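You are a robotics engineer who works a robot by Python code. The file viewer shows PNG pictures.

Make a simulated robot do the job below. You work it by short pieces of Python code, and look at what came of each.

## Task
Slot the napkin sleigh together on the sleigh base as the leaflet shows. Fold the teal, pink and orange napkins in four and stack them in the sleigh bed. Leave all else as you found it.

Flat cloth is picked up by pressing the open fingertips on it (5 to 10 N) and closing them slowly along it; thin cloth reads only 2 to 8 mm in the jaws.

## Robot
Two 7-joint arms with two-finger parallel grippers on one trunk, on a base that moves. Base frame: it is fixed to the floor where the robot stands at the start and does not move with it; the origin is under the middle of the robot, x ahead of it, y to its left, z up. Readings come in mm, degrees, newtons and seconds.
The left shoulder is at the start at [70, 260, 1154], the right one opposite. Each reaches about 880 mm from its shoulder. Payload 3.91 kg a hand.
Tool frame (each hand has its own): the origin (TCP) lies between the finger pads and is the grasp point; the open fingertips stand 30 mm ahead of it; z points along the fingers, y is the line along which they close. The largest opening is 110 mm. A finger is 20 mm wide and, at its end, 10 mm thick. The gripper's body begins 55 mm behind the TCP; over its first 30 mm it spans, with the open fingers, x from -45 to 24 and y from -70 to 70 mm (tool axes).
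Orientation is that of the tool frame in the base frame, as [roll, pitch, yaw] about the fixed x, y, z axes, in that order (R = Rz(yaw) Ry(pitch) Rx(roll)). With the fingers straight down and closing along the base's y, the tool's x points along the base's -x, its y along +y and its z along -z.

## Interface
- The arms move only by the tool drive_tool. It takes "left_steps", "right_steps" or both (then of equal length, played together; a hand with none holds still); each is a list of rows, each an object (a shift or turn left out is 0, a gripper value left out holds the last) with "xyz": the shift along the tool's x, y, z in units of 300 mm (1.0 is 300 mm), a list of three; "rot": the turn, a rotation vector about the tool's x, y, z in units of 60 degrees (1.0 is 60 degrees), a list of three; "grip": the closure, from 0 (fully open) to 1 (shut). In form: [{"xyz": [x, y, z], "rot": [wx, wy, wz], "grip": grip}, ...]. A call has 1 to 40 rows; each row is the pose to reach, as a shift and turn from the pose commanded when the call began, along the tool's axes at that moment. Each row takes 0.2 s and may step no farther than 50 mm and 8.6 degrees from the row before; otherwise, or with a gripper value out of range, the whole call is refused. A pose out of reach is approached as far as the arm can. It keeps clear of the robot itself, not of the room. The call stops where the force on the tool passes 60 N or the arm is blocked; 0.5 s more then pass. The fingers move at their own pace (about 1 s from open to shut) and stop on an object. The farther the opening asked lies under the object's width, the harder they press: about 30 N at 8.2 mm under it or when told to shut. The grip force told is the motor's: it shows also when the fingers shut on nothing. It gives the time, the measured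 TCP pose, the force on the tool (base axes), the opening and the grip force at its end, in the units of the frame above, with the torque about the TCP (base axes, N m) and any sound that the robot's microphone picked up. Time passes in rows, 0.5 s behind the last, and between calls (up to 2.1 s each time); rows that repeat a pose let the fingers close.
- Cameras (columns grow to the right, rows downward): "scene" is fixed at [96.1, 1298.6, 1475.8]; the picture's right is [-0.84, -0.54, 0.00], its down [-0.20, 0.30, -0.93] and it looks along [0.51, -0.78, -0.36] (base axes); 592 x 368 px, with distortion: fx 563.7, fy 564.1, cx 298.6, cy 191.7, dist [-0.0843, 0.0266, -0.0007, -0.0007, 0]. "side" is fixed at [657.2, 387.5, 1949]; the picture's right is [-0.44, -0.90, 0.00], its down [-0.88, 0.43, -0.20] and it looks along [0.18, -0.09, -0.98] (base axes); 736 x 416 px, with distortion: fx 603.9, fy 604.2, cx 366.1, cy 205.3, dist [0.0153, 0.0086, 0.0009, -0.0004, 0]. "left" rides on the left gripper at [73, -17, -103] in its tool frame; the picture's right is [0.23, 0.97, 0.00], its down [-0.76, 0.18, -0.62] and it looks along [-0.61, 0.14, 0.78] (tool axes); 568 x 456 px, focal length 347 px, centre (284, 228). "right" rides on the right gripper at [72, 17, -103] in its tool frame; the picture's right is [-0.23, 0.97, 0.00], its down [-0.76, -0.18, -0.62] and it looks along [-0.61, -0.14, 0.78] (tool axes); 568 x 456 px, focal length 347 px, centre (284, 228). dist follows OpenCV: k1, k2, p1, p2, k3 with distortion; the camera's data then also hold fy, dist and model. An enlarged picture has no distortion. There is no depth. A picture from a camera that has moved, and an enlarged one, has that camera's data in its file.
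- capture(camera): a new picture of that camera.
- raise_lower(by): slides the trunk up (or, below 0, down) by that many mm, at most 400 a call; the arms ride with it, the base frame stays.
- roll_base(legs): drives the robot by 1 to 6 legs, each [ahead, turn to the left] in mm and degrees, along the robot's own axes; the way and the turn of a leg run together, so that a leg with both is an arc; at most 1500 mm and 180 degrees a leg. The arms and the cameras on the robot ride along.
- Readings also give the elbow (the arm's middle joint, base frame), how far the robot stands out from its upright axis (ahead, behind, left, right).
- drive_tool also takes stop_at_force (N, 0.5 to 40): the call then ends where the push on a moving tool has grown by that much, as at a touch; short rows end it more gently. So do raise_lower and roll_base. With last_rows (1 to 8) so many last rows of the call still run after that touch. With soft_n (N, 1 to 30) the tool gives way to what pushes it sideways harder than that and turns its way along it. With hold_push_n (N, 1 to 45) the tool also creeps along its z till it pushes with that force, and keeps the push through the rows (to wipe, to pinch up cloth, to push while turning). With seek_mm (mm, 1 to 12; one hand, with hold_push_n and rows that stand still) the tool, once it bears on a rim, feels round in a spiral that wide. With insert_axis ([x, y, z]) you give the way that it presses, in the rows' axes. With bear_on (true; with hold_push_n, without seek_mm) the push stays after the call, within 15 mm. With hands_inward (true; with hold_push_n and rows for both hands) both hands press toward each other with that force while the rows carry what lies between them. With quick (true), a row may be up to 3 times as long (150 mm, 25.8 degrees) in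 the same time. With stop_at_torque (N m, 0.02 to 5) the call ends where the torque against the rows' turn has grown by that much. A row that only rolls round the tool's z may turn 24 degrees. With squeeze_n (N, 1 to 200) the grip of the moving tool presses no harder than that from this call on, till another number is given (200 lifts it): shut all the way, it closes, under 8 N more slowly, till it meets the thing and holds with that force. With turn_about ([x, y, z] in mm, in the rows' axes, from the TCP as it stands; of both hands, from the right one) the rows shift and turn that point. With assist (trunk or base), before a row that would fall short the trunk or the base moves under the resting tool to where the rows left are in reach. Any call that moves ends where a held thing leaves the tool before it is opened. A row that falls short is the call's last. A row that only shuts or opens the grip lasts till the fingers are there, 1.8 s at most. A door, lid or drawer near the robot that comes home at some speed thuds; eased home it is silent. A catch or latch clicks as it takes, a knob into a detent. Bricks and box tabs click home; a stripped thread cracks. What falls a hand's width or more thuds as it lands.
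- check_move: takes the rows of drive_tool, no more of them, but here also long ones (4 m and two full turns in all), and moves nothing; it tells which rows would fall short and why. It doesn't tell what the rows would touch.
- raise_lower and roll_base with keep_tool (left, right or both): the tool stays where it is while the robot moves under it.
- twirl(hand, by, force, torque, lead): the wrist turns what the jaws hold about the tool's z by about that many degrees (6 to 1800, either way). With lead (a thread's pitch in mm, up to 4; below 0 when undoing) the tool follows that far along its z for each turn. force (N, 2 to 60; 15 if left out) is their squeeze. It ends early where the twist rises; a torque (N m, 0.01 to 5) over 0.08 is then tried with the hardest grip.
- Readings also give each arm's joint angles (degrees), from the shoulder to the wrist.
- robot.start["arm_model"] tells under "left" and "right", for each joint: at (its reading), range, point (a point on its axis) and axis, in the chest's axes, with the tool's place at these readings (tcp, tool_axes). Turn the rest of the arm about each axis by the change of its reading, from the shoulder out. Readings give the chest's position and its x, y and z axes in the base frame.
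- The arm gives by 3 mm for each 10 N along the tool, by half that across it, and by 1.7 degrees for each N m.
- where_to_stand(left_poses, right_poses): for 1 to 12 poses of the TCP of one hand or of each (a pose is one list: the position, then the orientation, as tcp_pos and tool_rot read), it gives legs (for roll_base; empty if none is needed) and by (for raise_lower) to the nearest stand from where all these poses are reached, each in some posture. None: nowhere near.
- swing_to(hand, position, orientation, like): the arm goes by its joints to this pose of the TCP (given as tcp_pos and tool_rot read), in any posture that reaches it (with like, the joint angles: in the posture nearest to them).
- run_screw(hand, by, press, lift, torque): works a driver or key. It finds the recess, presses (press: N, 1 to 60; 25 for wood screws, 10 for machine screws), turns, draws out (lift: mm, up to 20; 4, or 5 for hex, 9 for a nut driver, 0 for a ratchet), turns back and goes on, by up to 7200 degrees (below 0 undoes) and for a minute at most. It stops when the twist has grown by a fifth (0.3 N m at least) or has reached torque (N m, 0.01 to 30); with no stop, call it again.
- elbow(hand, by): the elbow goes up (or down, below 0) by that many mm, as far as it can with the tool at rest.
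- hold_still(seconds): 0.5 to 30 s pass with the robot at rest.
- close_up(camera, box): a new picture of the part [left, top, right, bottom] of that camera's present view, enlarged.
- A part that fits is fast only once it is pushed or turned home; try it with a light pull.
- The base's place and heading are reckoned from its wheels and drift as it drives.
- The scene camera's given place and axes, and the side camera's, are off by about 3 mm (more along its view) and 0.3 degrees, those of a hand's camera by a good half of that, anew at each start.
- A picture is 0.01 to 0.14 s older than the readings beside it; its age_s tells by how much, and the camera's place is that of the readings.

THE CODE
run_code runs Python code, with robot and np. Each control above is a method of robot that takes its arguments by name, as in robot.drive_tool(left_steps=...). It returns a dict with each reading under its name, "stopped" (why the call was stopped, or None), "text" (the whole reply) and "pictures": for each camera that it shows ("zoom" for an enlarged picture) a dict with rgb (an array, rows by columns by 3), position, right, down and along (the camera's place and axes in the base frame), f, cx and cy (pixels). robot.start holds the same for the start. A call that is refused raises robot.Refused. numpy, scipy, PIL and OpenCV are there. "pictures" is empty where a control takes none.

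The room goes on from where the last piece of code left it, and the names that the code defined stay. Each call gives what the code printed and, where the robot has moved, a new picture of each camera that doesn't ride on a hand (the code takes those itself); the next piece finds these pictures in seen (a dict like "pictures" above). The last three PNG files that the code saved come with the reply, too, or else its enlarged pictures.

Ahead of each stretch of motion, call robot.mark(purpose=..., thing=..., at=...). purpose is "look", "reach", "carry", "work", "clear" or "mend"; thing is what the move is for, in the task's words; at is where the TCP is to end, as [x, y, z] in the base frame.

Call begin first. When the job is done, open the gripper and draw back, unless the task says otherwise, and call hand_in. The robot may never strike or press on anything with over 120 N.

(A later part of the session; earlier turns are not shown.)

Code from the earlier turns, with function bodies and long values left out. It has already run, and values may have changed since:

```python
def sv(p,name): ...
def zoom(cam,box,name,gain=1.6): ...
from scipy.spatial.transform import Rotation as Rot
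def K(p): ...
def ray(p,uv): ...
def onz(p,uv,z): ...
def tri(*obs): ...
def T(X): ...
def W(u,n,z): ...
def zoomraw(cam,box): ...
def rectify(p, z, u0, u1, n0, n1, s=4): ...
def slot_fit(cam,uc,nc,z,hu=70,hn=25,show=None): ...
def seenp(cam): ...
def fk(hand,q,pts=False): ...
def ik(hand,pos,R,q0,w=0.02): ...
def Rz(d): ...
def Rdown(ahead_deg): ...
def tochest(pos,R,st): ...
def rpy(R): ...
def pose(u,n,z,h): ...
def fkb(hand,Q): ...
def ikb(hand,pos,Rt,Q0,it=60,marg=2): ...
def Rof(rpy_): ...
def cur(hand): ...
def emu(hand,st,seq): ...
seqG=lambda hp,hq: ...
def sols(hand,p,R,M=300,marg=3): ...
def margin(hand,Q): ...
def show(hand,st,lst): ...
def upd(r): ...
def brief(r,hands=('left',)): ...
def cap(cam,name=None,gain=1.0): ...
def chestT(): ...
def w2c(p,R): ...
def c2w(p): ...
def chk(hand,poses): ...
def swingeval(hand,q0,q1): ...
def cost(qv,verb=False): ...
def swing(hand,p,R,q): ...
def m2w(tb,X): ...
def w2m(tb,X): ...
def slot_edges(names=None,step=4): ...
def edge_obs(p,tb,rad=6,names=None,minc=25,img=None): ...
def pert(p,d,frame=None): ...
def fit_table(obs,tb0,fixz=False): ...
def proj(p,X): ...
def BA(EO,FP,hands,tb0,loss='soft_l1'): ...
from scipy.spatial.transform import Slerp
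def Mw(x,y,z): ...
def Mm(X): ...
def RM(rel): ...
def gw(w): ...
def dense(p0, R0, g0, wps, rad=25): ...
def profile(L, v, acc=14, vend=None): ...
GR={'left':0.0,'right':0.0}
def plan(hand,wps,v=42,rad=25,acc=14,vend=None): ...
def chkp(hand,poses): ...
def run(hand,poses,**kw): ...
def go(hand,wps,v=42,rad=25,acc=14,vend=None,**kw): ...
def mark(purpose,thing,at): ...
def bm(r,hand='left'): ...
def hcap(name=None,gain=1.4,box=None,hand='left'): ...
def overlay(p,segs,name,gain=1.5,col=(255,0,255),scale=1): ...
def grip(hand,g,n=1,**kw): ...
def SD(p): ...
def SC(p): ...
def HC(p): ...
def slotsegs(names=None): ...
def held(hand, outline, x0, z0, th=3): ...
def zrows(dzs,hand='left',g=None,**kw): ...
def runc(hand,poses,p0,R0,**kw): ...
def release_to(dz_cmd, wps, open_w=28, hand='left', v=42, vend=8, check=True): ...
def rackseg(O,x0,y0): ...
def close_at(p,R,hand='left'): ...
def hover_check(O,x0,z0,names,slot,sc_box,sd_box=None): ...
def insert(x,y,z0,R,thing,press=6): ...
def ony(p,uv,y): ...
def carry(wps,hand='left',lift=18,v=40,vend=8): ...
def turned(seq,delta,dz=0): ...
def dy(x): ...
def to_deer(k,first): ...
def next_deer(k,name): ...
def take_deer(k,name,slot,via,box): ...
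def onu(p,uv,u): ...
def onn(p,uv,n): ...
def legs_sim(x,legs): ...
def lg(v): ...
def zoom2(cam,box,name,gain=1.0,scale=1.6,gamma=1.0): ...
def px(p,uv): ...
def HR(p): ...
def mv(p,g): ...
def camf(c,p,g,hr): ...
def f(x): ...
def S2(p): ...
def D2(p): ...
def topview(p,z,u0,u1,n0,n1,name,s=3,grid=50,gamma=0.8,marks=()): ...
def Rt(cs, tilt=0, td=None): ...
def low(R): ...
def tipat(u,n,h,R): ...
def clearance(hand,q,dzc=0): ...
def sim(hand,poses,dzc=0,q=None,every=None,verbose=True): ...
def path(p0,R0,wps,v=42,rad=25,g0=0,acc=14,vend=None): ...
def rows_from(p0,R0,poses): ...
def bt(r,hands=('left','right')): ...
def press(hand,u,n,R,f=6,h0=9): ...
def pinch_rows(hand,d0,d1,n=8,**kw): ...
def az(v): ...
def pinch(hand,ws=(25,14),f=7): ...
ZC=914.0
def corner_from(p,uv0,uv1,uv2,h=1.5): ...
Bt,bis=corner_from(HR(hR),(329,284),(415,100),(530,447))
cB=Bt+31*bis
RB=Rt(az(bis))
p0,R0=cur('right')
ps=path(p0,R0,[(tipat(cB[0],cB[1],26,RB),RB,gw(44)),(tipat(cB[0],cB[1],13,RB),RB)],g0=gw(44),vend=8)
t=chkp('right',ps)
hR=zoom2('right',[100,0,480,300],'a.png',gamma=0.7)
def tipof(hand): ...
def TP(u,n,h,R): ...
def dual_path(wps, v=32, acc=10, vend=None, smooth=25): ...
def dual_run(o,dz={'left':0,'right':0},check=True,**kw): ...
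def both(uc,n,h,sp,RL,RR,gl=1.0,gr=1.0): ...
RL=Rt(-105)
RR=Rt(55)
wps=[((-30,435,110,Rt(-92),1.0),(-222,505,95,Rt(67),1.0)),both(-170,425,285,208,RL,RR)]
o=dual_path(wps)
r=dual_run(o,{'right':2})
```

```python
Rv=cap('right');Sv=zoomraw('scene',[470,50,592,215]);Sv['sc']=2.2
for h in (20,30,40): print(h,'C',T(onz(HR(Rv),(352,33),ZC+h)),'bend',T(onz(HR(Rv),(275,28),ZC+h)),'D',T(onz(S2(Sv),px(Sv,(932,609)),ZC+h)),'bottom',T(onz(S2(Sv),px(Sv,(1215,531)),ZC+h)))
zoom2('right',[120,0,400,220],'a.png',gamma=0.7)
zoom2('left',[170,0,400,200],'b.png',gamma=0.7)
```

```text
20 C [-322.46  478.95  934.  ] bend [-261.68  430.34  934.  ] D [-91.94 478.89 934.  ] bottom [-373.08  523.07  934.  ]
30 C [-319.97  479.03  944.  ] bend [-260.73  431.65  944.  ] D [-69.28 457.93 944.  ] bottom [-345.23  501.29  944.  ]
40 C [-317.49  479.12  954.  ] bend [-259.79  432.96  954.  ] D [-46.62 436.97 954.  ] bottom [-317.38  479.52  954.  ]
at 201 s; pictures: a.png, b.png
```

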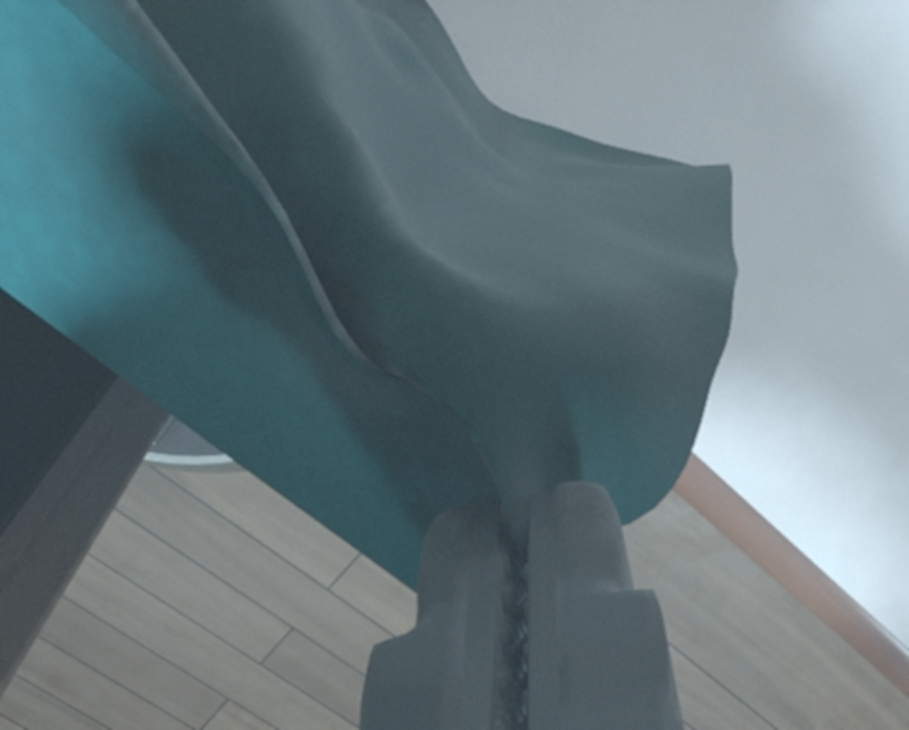

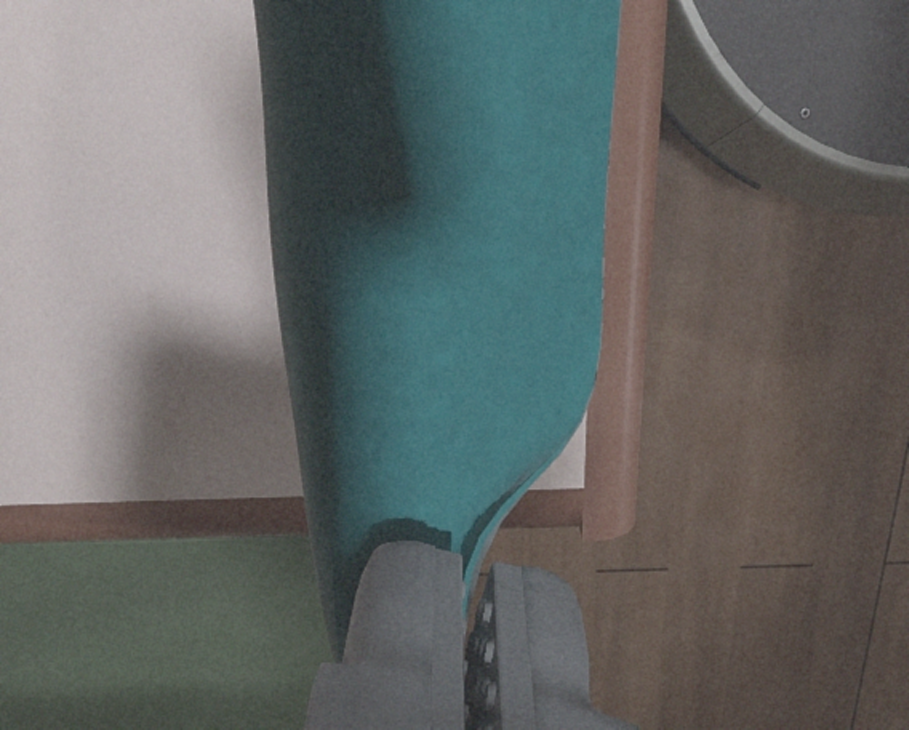

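```python
RL2=Rt(-105,10,0);RR2=Rt(55,10,0)
wps=[both(-170,395,268,210,RL,RR),both(-170,425,240,210,RL,RR),both(-170,510,195,210,RL,RR),both(-170,610,118,210,RL2,RR2)]
o=dual_path(wps,v=24,acc=10,smooth=18)
mark('work','teal napkin',o['right'][-1][0])
r=dual_run(o)
if r:
    Sv=zoom2('scene',[470,100,592,215],'a.png',gamma=0.8,scale=2.2)
    Lv=cap('left','b.png');Rv=cap('right','c.png')
```

```text
15 rows; tip spacing 208 210
left end [ 116.    5. -128.  100.  -51.   10. -102.] max err 0.0 min clear 58
right end [ 114.   12. -125.  103.  -56.    7.  -56.] max err 0.0 min clear 58
t=204.1 stop=None chest1298.3 
  left tip[-71.1 608.4 117.2] F[-0.6 -0.3 -0.4] w2.1 g10.9 q[ 114    6 -124   99  -56    9 -104] clr57
  right tip[-280.   605.5  117.2] F[ 0.1 -0.3  0. ] w2.1 g30.2 q[ 110   15 -117  102  -64    5  -58] clr58
at 204 s; pictures: scene, side, a.png, b.png, c.png
```

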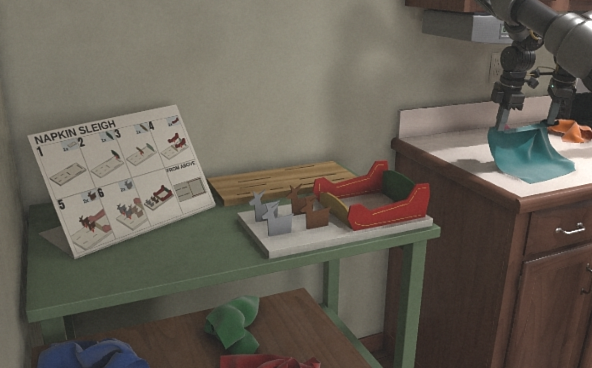

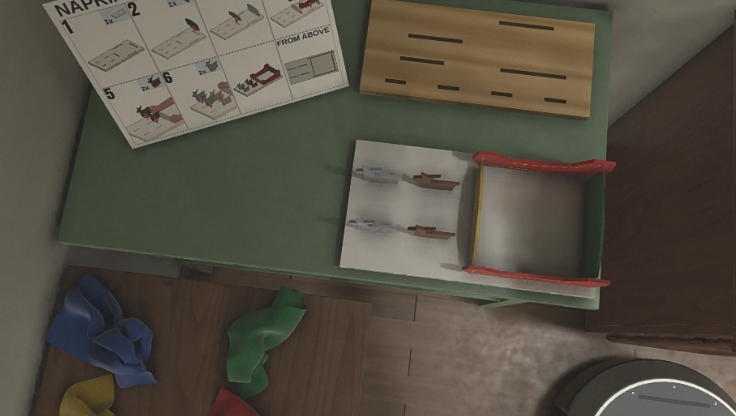

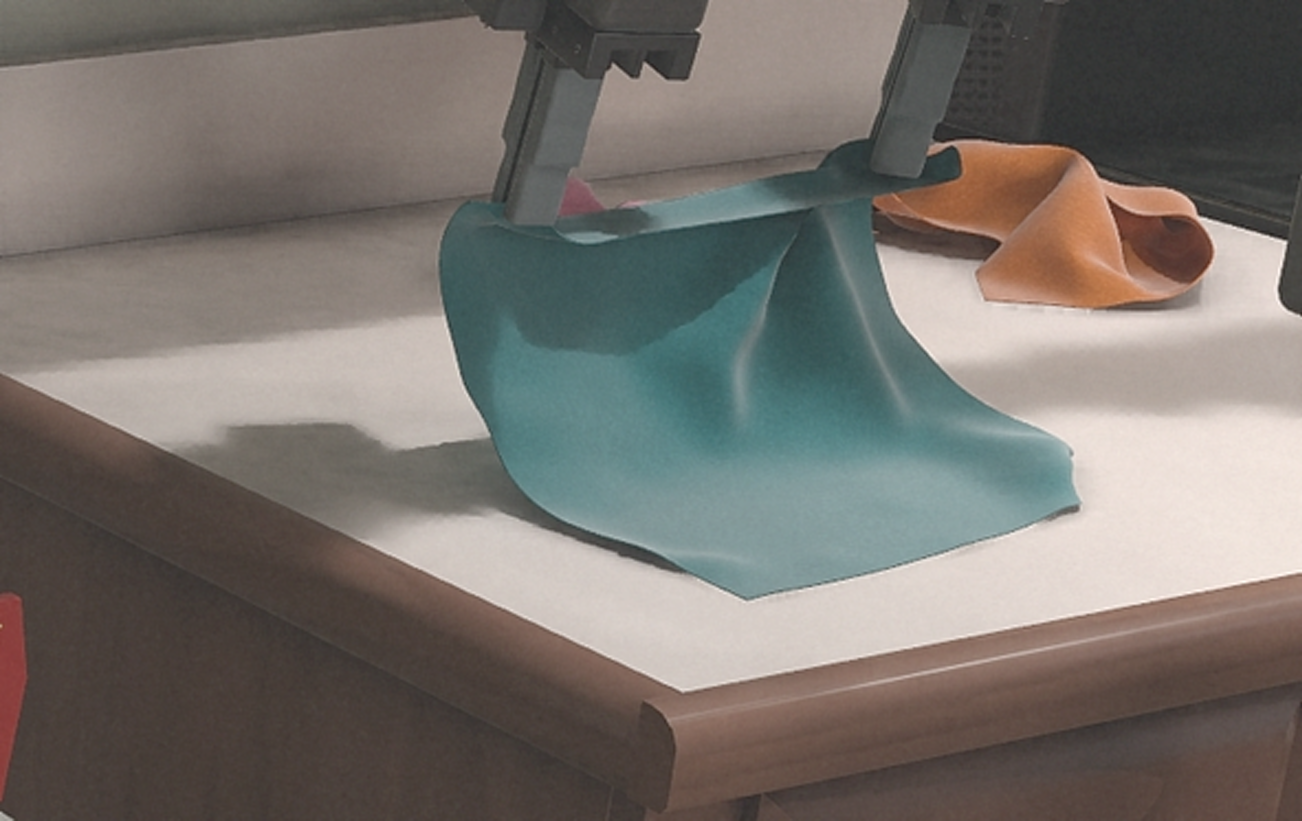

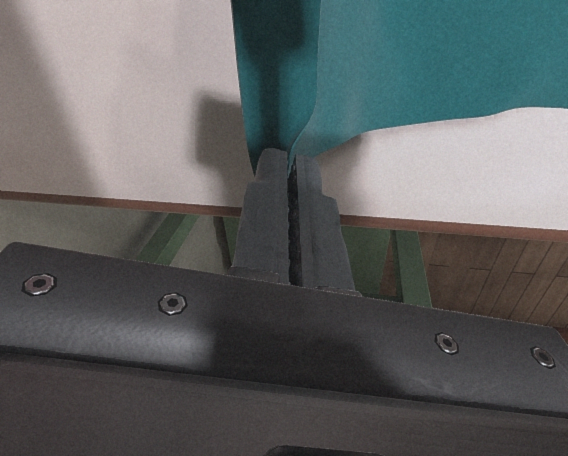

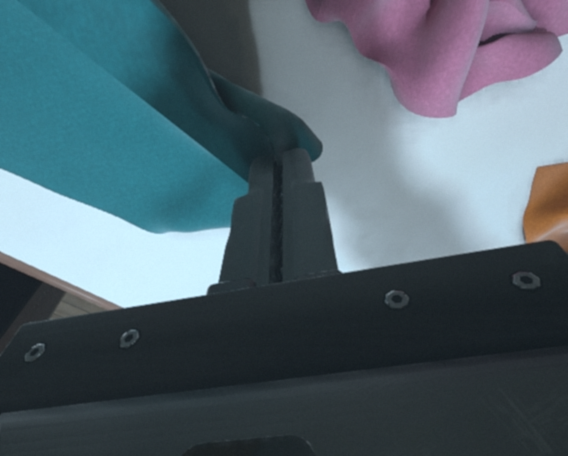

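```python
Sv2=zoom2('scene',[530,140,592,190],'a.png',gamma=0.8,scale=1.6)
Rz_=zoom2('right',[60,150,260,280],'b.png',gamma=0.9)
for uv in [(748,599),(1080,506),(1072,452)]: print(T(onz(S2(Sv),px(Sv,uv),ZC+2)))
print(T(onz(HR(Rv),(155,232),ZC+3)),T(onz(HR(Rv),(228,227),ZC+3)))
topview(HR(Rv),ZC+2,-380,0,380,700,'c.png',s=2.5,grid=20,gamma=0.9)
```

```text
[-49.41 443.42 916.  ]
[-265.    474.54  916.  ]
[-321.14  529.32  916.  ]
[-267.79  476.56  917.  ] [-312.28  516.88  917.  ]
at 204 s; pictures: a.png, b.png, c.png
```

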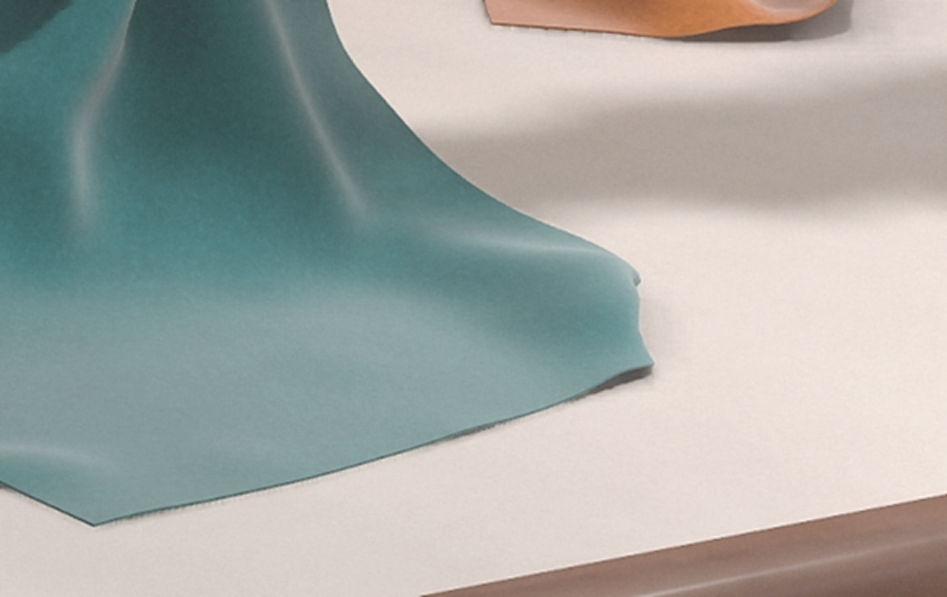

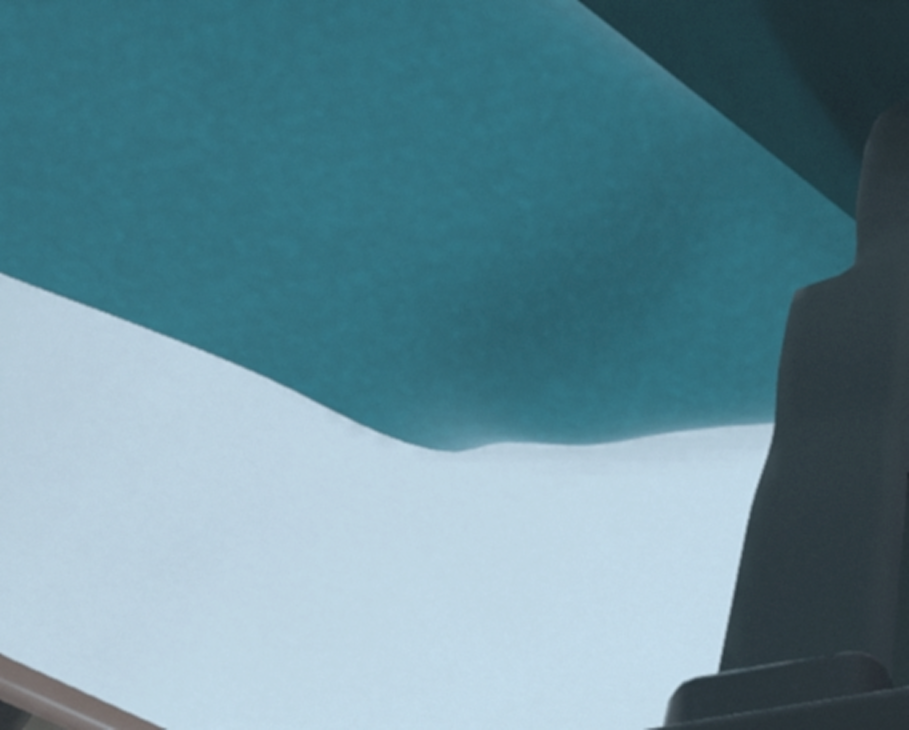

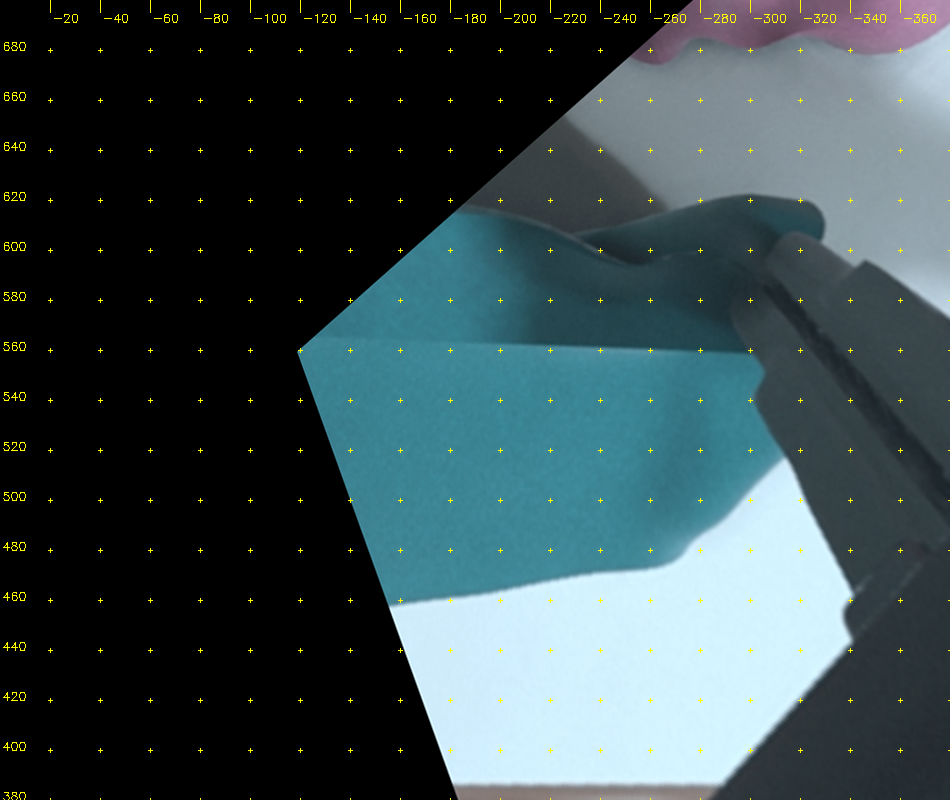

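```python
def RLb(t): return Rt(-105,abs(t),180 if t>0 else 0)
def RRb(t): return Rt(55,abs(t),180 if t>0 else 0)
def bb(n,h,t,uc=-170,sp=210): return both(uc,n,h,sp,RLb(t),RRb(t))
for tb_ in (35,28):
    wps=[bb(500,230,5),bb(400,290,22),bb(305,280,tb_),bb(305,205,tb_)]
    o=dual_path(wps,v=34,acc=10,smooth=30);dual_run(o,check='only')
```

```text
16 rows; tip spacing 210 210
left end [ 117.   15. -109.  130.  -45.   44.  -72.] max err 0.0 min clear 58
right end [ 117.   21. -109.  134.  -49.   44.  -24.] max err 0.0 min clear 58
every row is in reach
16 rows; tip spacing 210 210
left end [ 121.   14. -108.  134.  -45.   38.  -68.] max err 0.0 min clear 58
right end [ 120.   20. -107.  139.  -49.   38.  -20.] max err 0.0 min clear 58
every row is in reach
at 204 s; pictures: scene, side
```

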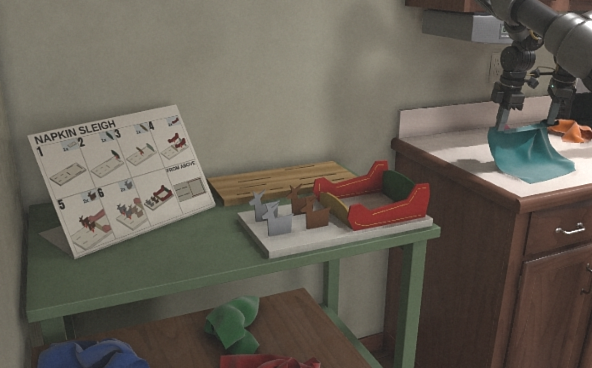

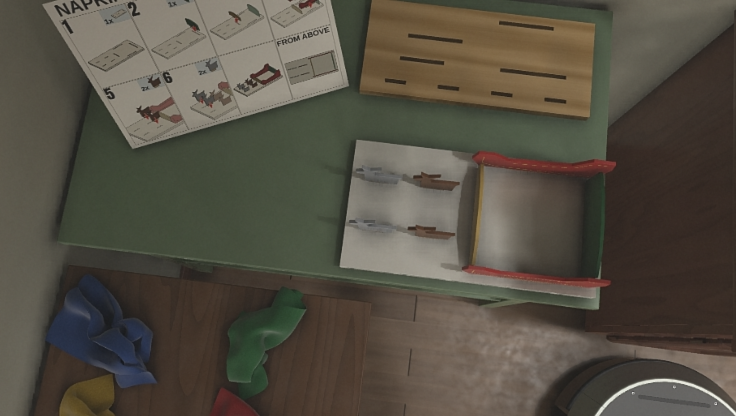

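```python
wps=[bb(500,230,5),bb(400,290,22),bb(305,280,35),bb(305,205,35)]
o=dual_path(wps,v=34,acc=10,smooth=30)
mark('mend','teal napkin',o['right'][-1][0])
r=dual_run(o)
if r:
    Sv=zoom2('scene',[470,70,592,250],'a.png',gamma=0.8,scale=2.0)
    Lv=cap('left','b.png');Rv=cap('right','c.png')
```

```text
16 rows; tip spacing 210 210
left end [ 117.   15. -109.  130.  -45.   44.  -72.] max err 0.0 min clear 58
right end [ 117.   21. -109.  134.  -49.   44.  -24.] max err 0.0 min clear 58
t=207.7 stop=None chest1299.7 
  left tip[-58.7 307.5 203.3] F[-0.4 -0.3 -0.2] w1.7 g10.1 q[ 113   16 -102  130  -53   44  -72] clr176
  right tip[-270.   310.3  201.1] F[-0.2  0.   0. ] w2.1 g30.3 q[110  22 -98 134 -59  44 -24] clr152
at 208 s; pictures: scene, side, a.png, b.png, c.png
```

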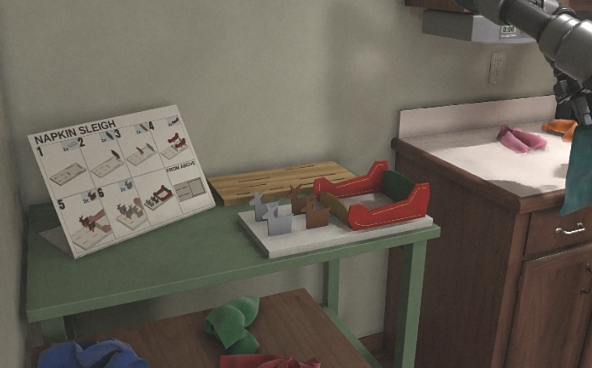

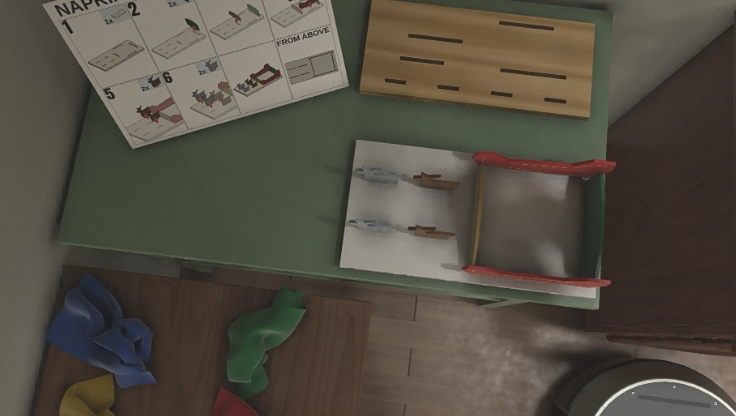

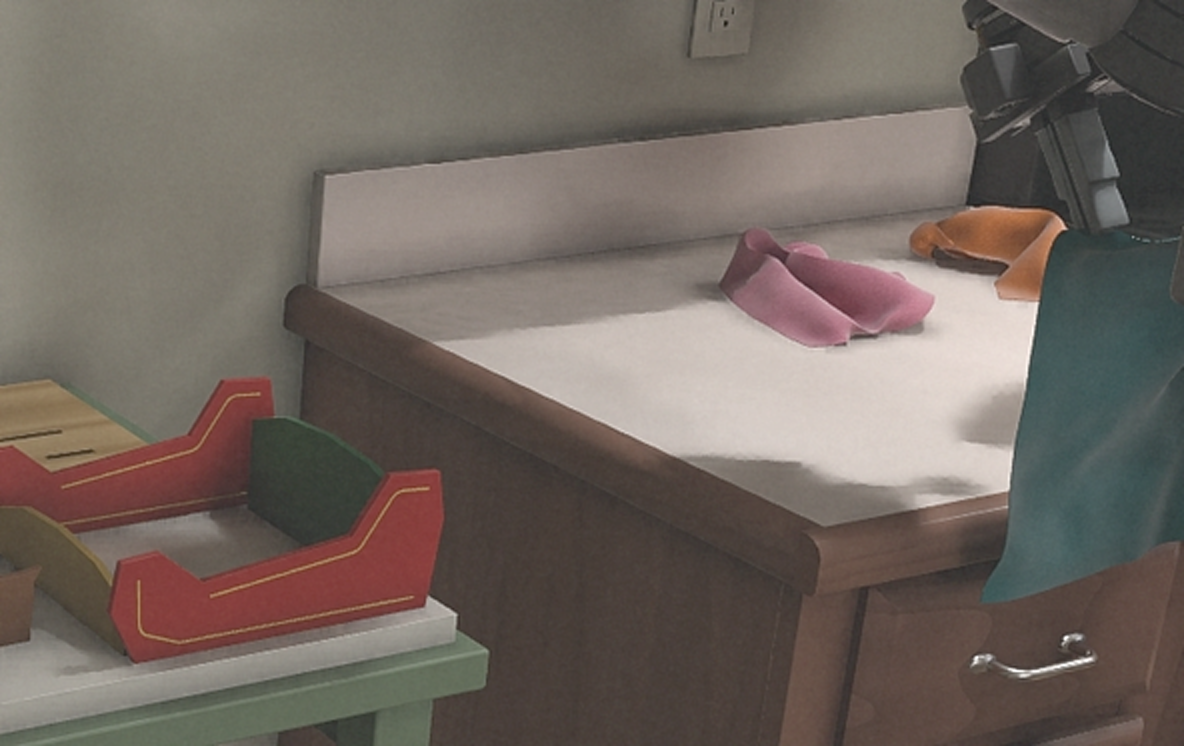

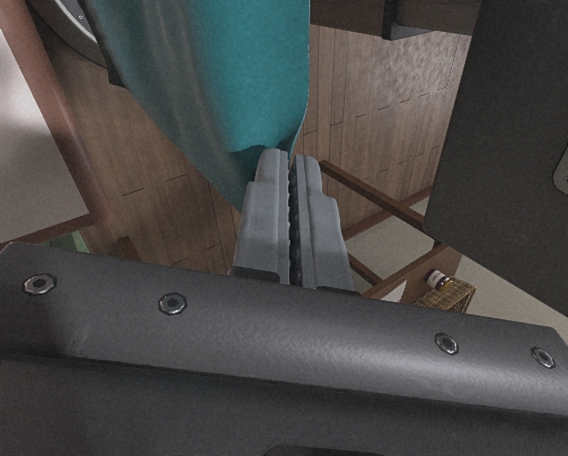

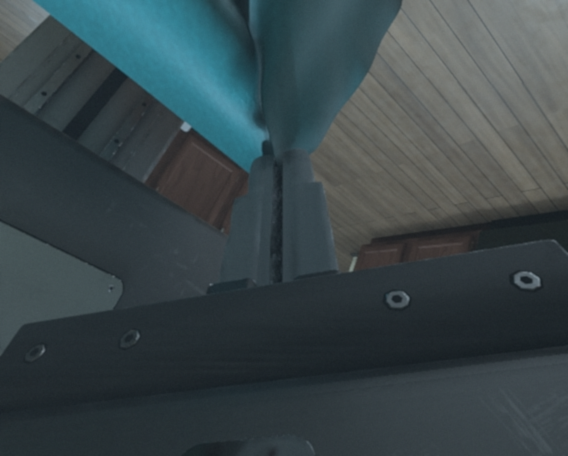

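```python
wps=[bb(400,192,22,-167,208),bb(510,160,4,-166,208),bb(600,118,-10,-165,208)]
o=dual_path(wps,v=26,acc=10,smooth=30)
mark('work','teal napkin',o['right'][-1][0])
r=dual_run(o)
if r:
    Sv=zoom2('scene',[470,100,592,215],'a.png',gamma=0.8,scale=2.2)
    Lv=cap('left','b.png');Rv=cap('right','c.png')
```

```text
15 rows; tip spacing 208 210
left end [ 116.    7. -126.  103.  -53.    8. -102.] max err 0.0 min clear 67
right end [ 114.   12. -124.  105.  -56.    6.  -54.] max err 0.0 min clear 67
t=212.3 stop=None chest1297.9 
  left tip[-66.2 598.3 116.5] F[-0.2  0.  -0.3] w1.7 g10.1 q[ 113    8 -122  102  -58    7 -103] clr67
  right tip[-272.8  596.6  116.7] F[-0.3 -0.4 -0.1] w2.1 g29.7 q[ 109   15 -116  104  -65    3  -56] clr68
at 213 s; pictures: scene, side, a.png, b.png, c.png
```

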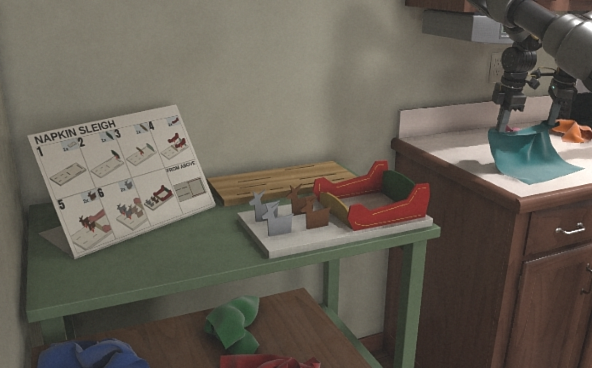

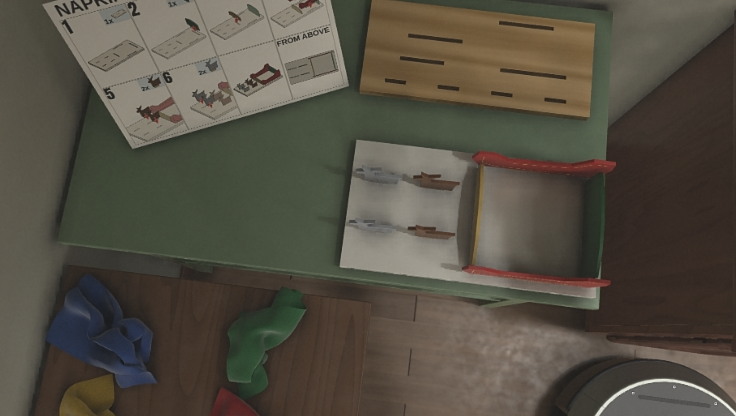

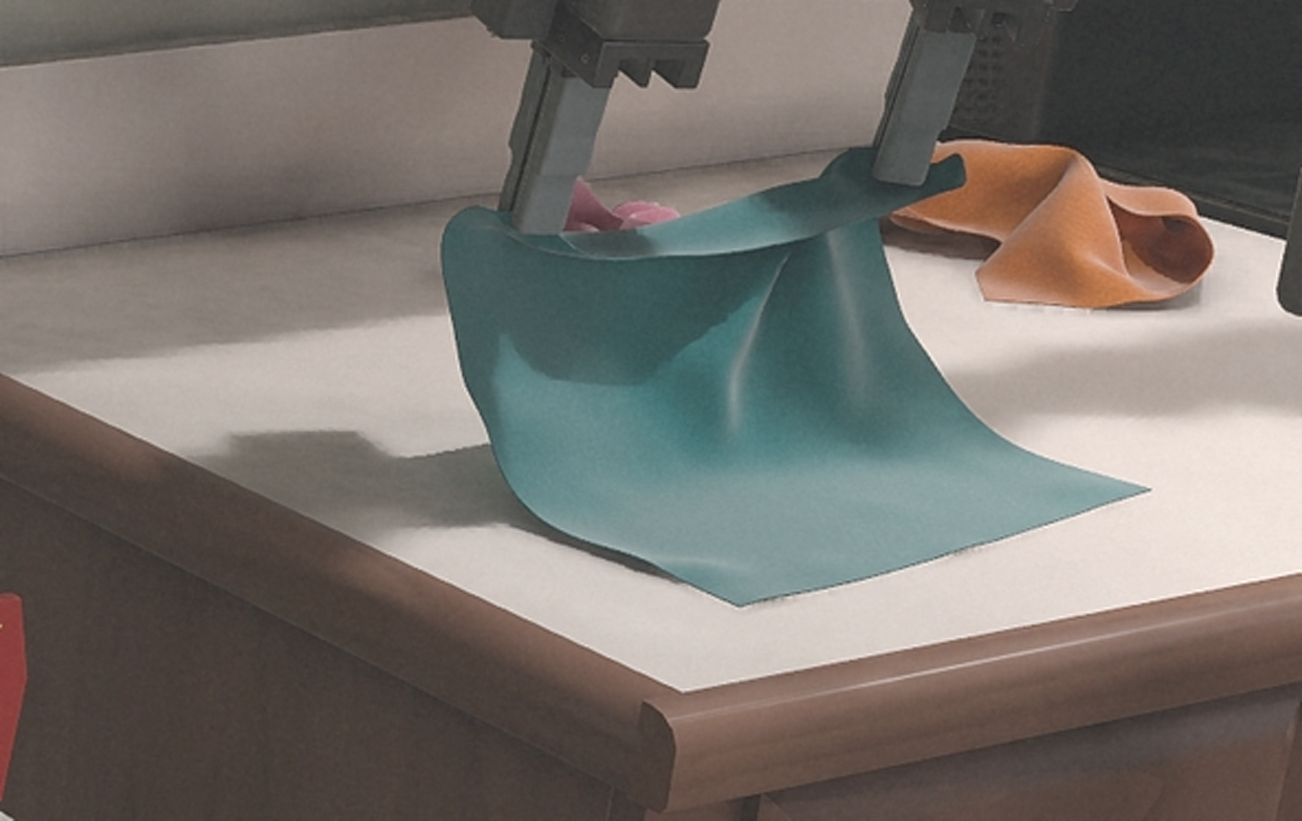

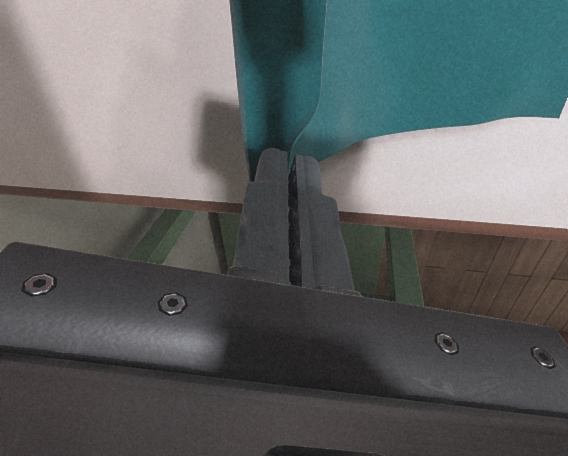

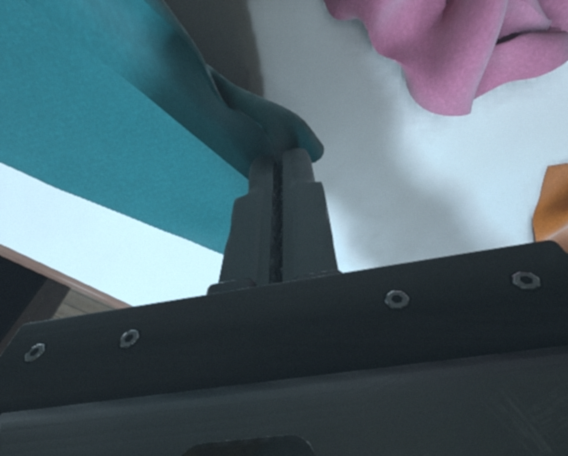

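```python
Dp=T(onz(S2(Sv),px(Sv,(737,606)),ZC+1));Cp=T(onz(S2(Sv),px(Sv,(1152,490)),ZC+1));print(Dp,Cp,np.linalg.norm(Dp-Cp),T(onz(HC(Lv),(560,118),ZC+1)))
print(T(onz(HR(Rv),(222,253),ZC+1)),T(onz(HR(Rv),(2,163),ZC+1)))
tb_=T(onu(S2(Sv),px(Sv,(965,187)),-295));print('B tip',tb_-[0,0,ZC])
e1=(Cp-Dp)[:2];e1/=np.linalg.norm(e1);e2=np.array([e1[1],-e1[0]]);e2*=np.sign(e2[1]);print(e1,e2)
skew=az(e2)
pl=Dp[:2]+18*e1+18*e2;prr=Cp[:2]-27*e1+22*e2;print(pl,prr,np.linalg.norm(pl-prr))
RL3=Rt(-122+skew);RR3=Rt(45+skew)
def wp(d,h,RL_,RR_,shr=0): 
    a_=pl+d*e2+shr*e1;b_=prr+d*e2-shr*e1;return ((a_[0],a_[1],h,RL_,1.0),(b_[0],b_[1],h,RR_,1.0))
wps=[wp(80,105,Rt(-110),Rt(52),9),wp(40,72,RL3,RR3,9),wp(15,38,RL3,RR3,8)]
o=dual_path(wps,v=20,acc=8,smooth=20)
mark('work','teal napkin',TP(prr[0],prr[1],6,RR3))
r=dual_run(o)
if r:
    Sv=zoom2('scene',[480,120,592,205],'a.png',gamma=0.8,scale=2.2)
    Lv=zoom2('left',[100,0,480,300],'b.png',gamma=0.8);Rv=zoom2('right',[100,0,480,300],'c.png',gamma=0.8)
```

```text
[-41.53 441.02 915.  ] [-313.57  479.84  915.  ] 274.7906160058234 [-45.88 441.19 915.  ]
[-318.05  483.59  915.  ] [-149.2   453.13  915.  ]
B tip [-295.    588.86  111.46]
[-0.99  0.14] [0.14 0.99]
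[-56.81 461.39] [-283.73  497.8 ] 229.82542767138668
10 rows; tip spacing 208 214
left end [ 106.    7. -124.  117.  -55.    0.  -99.] max err 0.0 min clear 69
right end [ 103.   14. -122.  113.  -59.    1.  -47.] max err 0.0 min clear 58
t=215.7 stop=None chest1299.4 
  left tip[-62.3 477.6  38.1] F[-0.3  0.2 -0.1] w1.7 g10.2 q[ 105    7 -123  117  -56    0  -99] clr131
  right tip[-273.5  510.5   39.1] F[-0.1 -0.2  0. ] w2.1 g30.2 q[ 100   15 -117  113  -64    0  -48] clr109
at 216 s; pictures: scene, side, a.png, b.png, c.png
```

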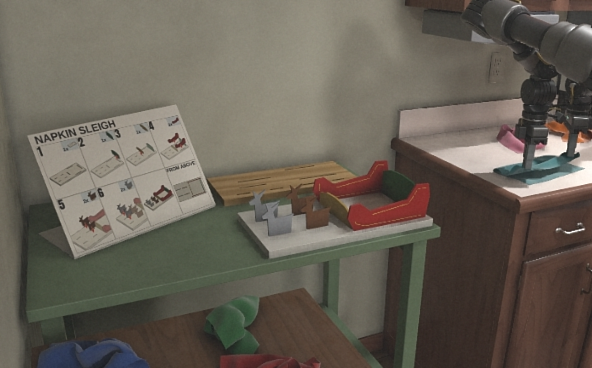

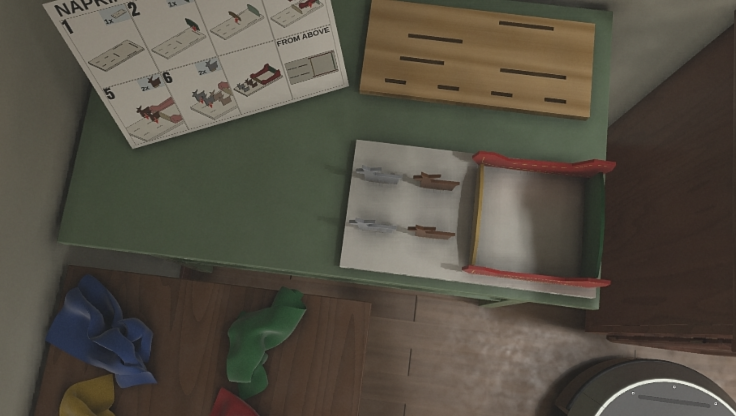

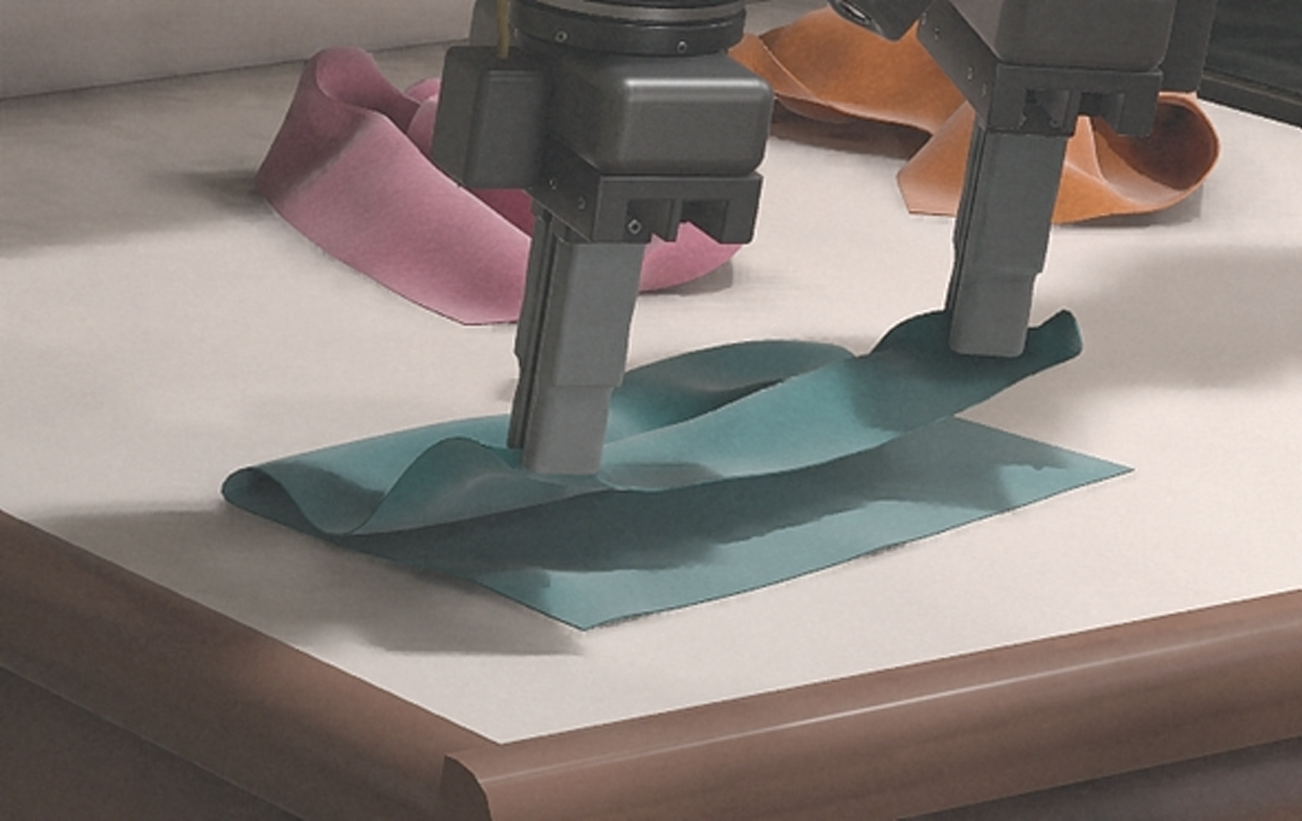

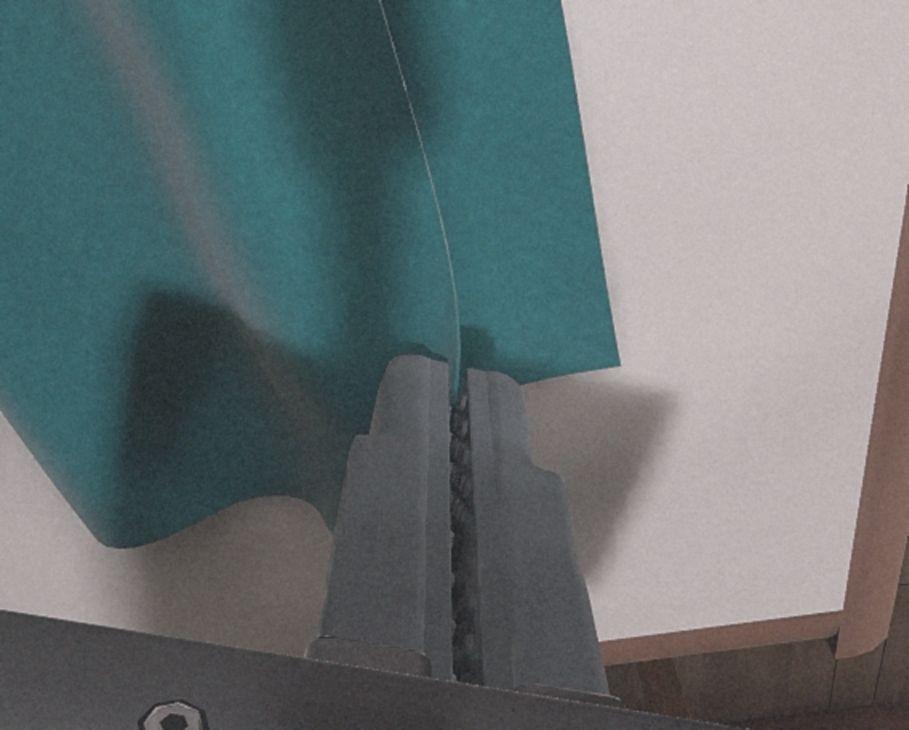

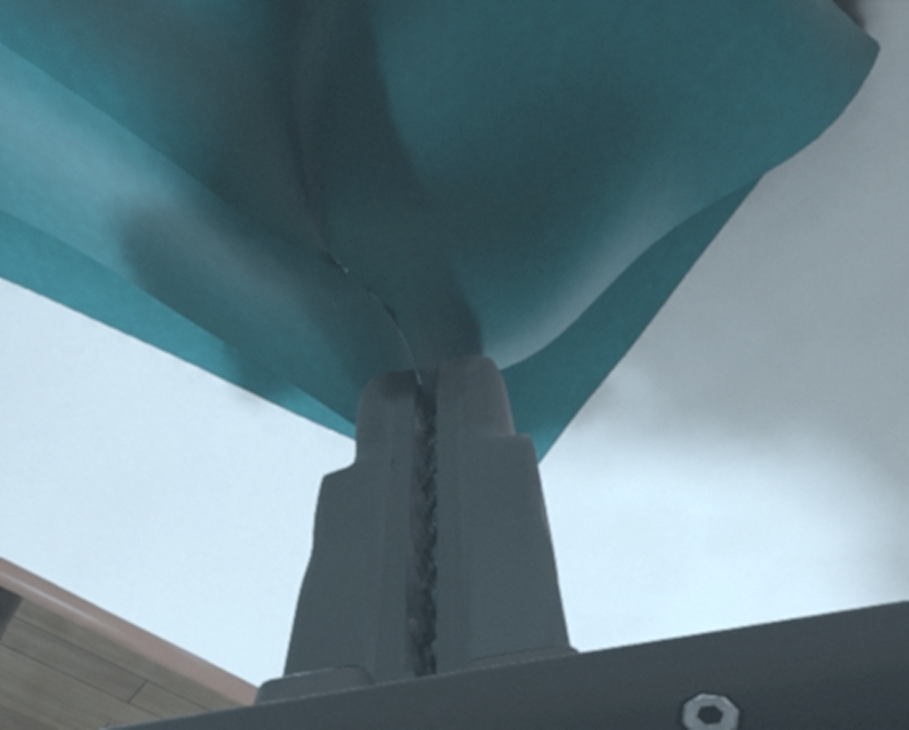

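```python
def rel(X): d=T(X)[:2]-Dp[:2];return np.round([d@e1,d@e2],1)
print('D',rel(onz(HC(Lv),px(Lv,(620,366)),ZC+1)),'fold L',rel(onz(S2(Sv),px(Sv,(222,492)),ZC+7)),'fold R',rel(onz(HR(Rv),px(Rv,(879,47)),ZC+8)),'C',rel(onz(S2(Sv),px(Sv,(1134,470)),ZC+1)))
X,e=tri((HC(Lv),px(Lv,(115,548))),(S2(Sv),px(Sv,(465,437))));print('left wave',rel(X),X[2]-ZC,e)
print('left top edge',[rel(onz(HC(Lv),px(Lv,uv),ZC+38)) for uv in [(457,370),(450,260),(380,2)]])
print('tips',rel(W(*tipof('left'))),rel(W(*tipof('right'))))
zoom2('scene',[488,150,550,192],'a.png',gamma=0.7,scale=2)
topview(HC(Lv),ZC+2,-150,20,400,600,'b.png',s=4,grid=10,gamma=0.7)
topview(HR(Rv),ZC+2,-370,-200,440,660,'c.png',s=4,grid=10,gamma=0.7)
```

```text
D [ 3.1 -1.1] fold L [ -8.4 124.6] fold R [276.4 120.6] C [274.1   0. ]
left wave [30.4 83.7] 44.30246964910168 [16.8, 16.8]
left top edge [array([31.7, 28.6]), array([50.7, 23.7]), array([87.1, 21.8])]
tips [25.7 33.3] [239.5  36. ]
at 216 s; pictures: a.png, b.png, c.png
```

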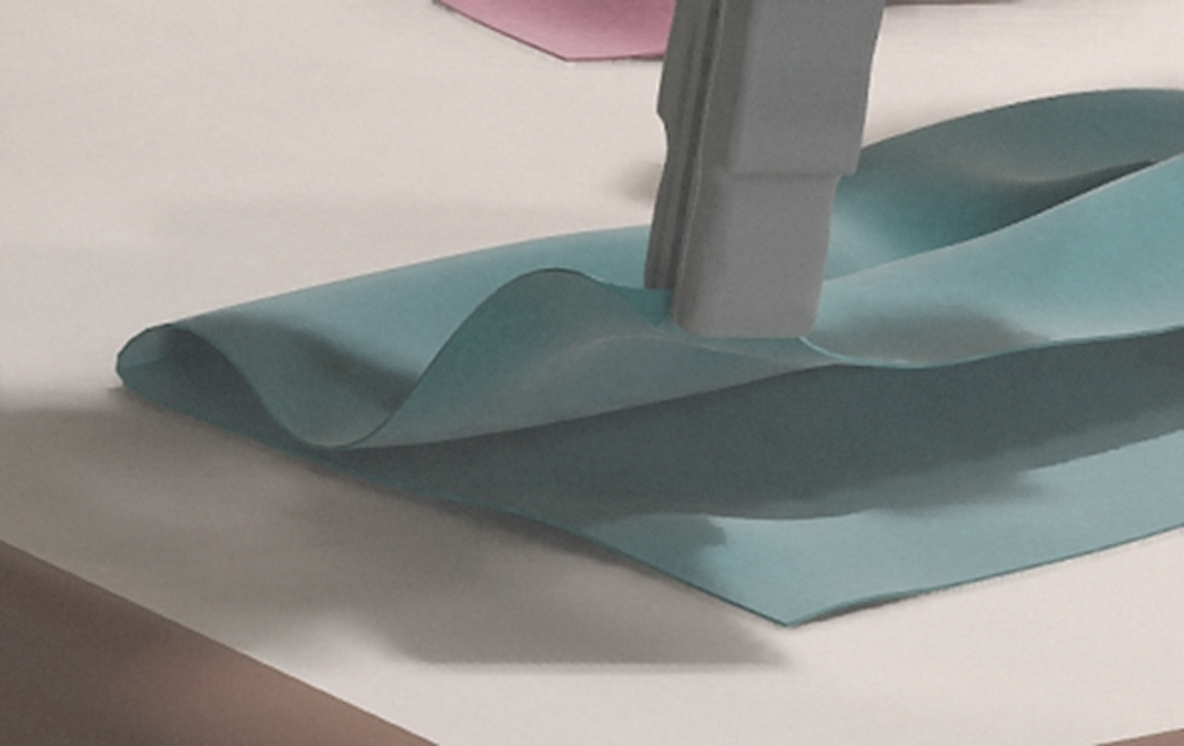

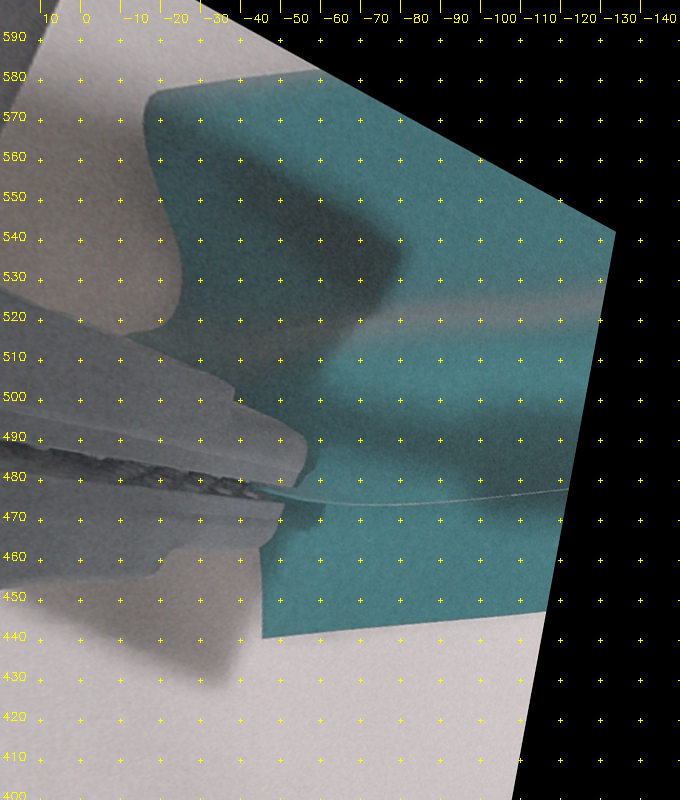

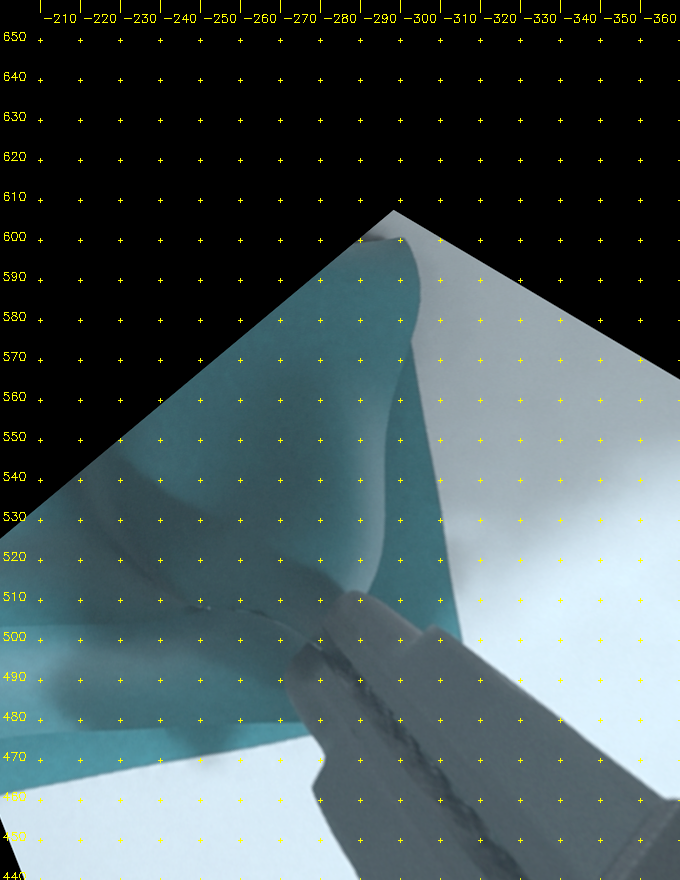

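```python
pl=Dp[:2]+16*e1+14*e2;prr=Cp[:2]-27*e1+22*e2
wps=[wp(80,85,Rt(-110,6,0),Rt(52,6,0),7),wp(155,80,Rt(-105,15,0),Rt(55,15,0),7),wp(80,78,Rt(-110,6,0),Rt(52,6,0),7),wp(35,50,RL3,RR3,7),wp(8,24,RL3,RR3,6)]
o=dual_path(wps,v=22,acc=8,smooth=14)
mark('mend','teal napkin',TP(prr[0],prr[1],6,RR3))
r=dual_run(o)
if r:
    Sv=zoom2('scene',[480,120,592,205],'a.png',gamma=0.8,scale=2.2)
    Lv=cap('left');Rv=cap('right')
    topview(HC(Lv),ZC+4,-170,20,400,620,'b.png',s=4,grid=10,gamma=0.7)
    topview(HR(Rv),ZC+4,-370,-200,440,660,'c.png',s=4,grid=10,gamma=0.7)
```

```text
17 rows; tip spacing 214 220
left end [ 104.    6. -125.  118.  -54.   -3.  -97.] max err 0.0 min clear 82
right end [ 102.   14. -124.  114.  -57.   -1.  -46.] max err 0.0 min clear 47
t=219.5 stop=None chest1299.9 
  left tip[-60.8 465.6  24.4] F[-1.3  0.2 -0.2] w1.7 g10.6 q[ 103    7 -124  118  -56   -2  -98] clr133
  right tip[-276.4  505.    23.6] F[ 1.1 -0.3  0.1] w2.1 g30.1 q[  98   16 -117  113  -64   -2  -48] clr112
at 220 s; pictures: scene, side, a.png, b.png, c.png
```

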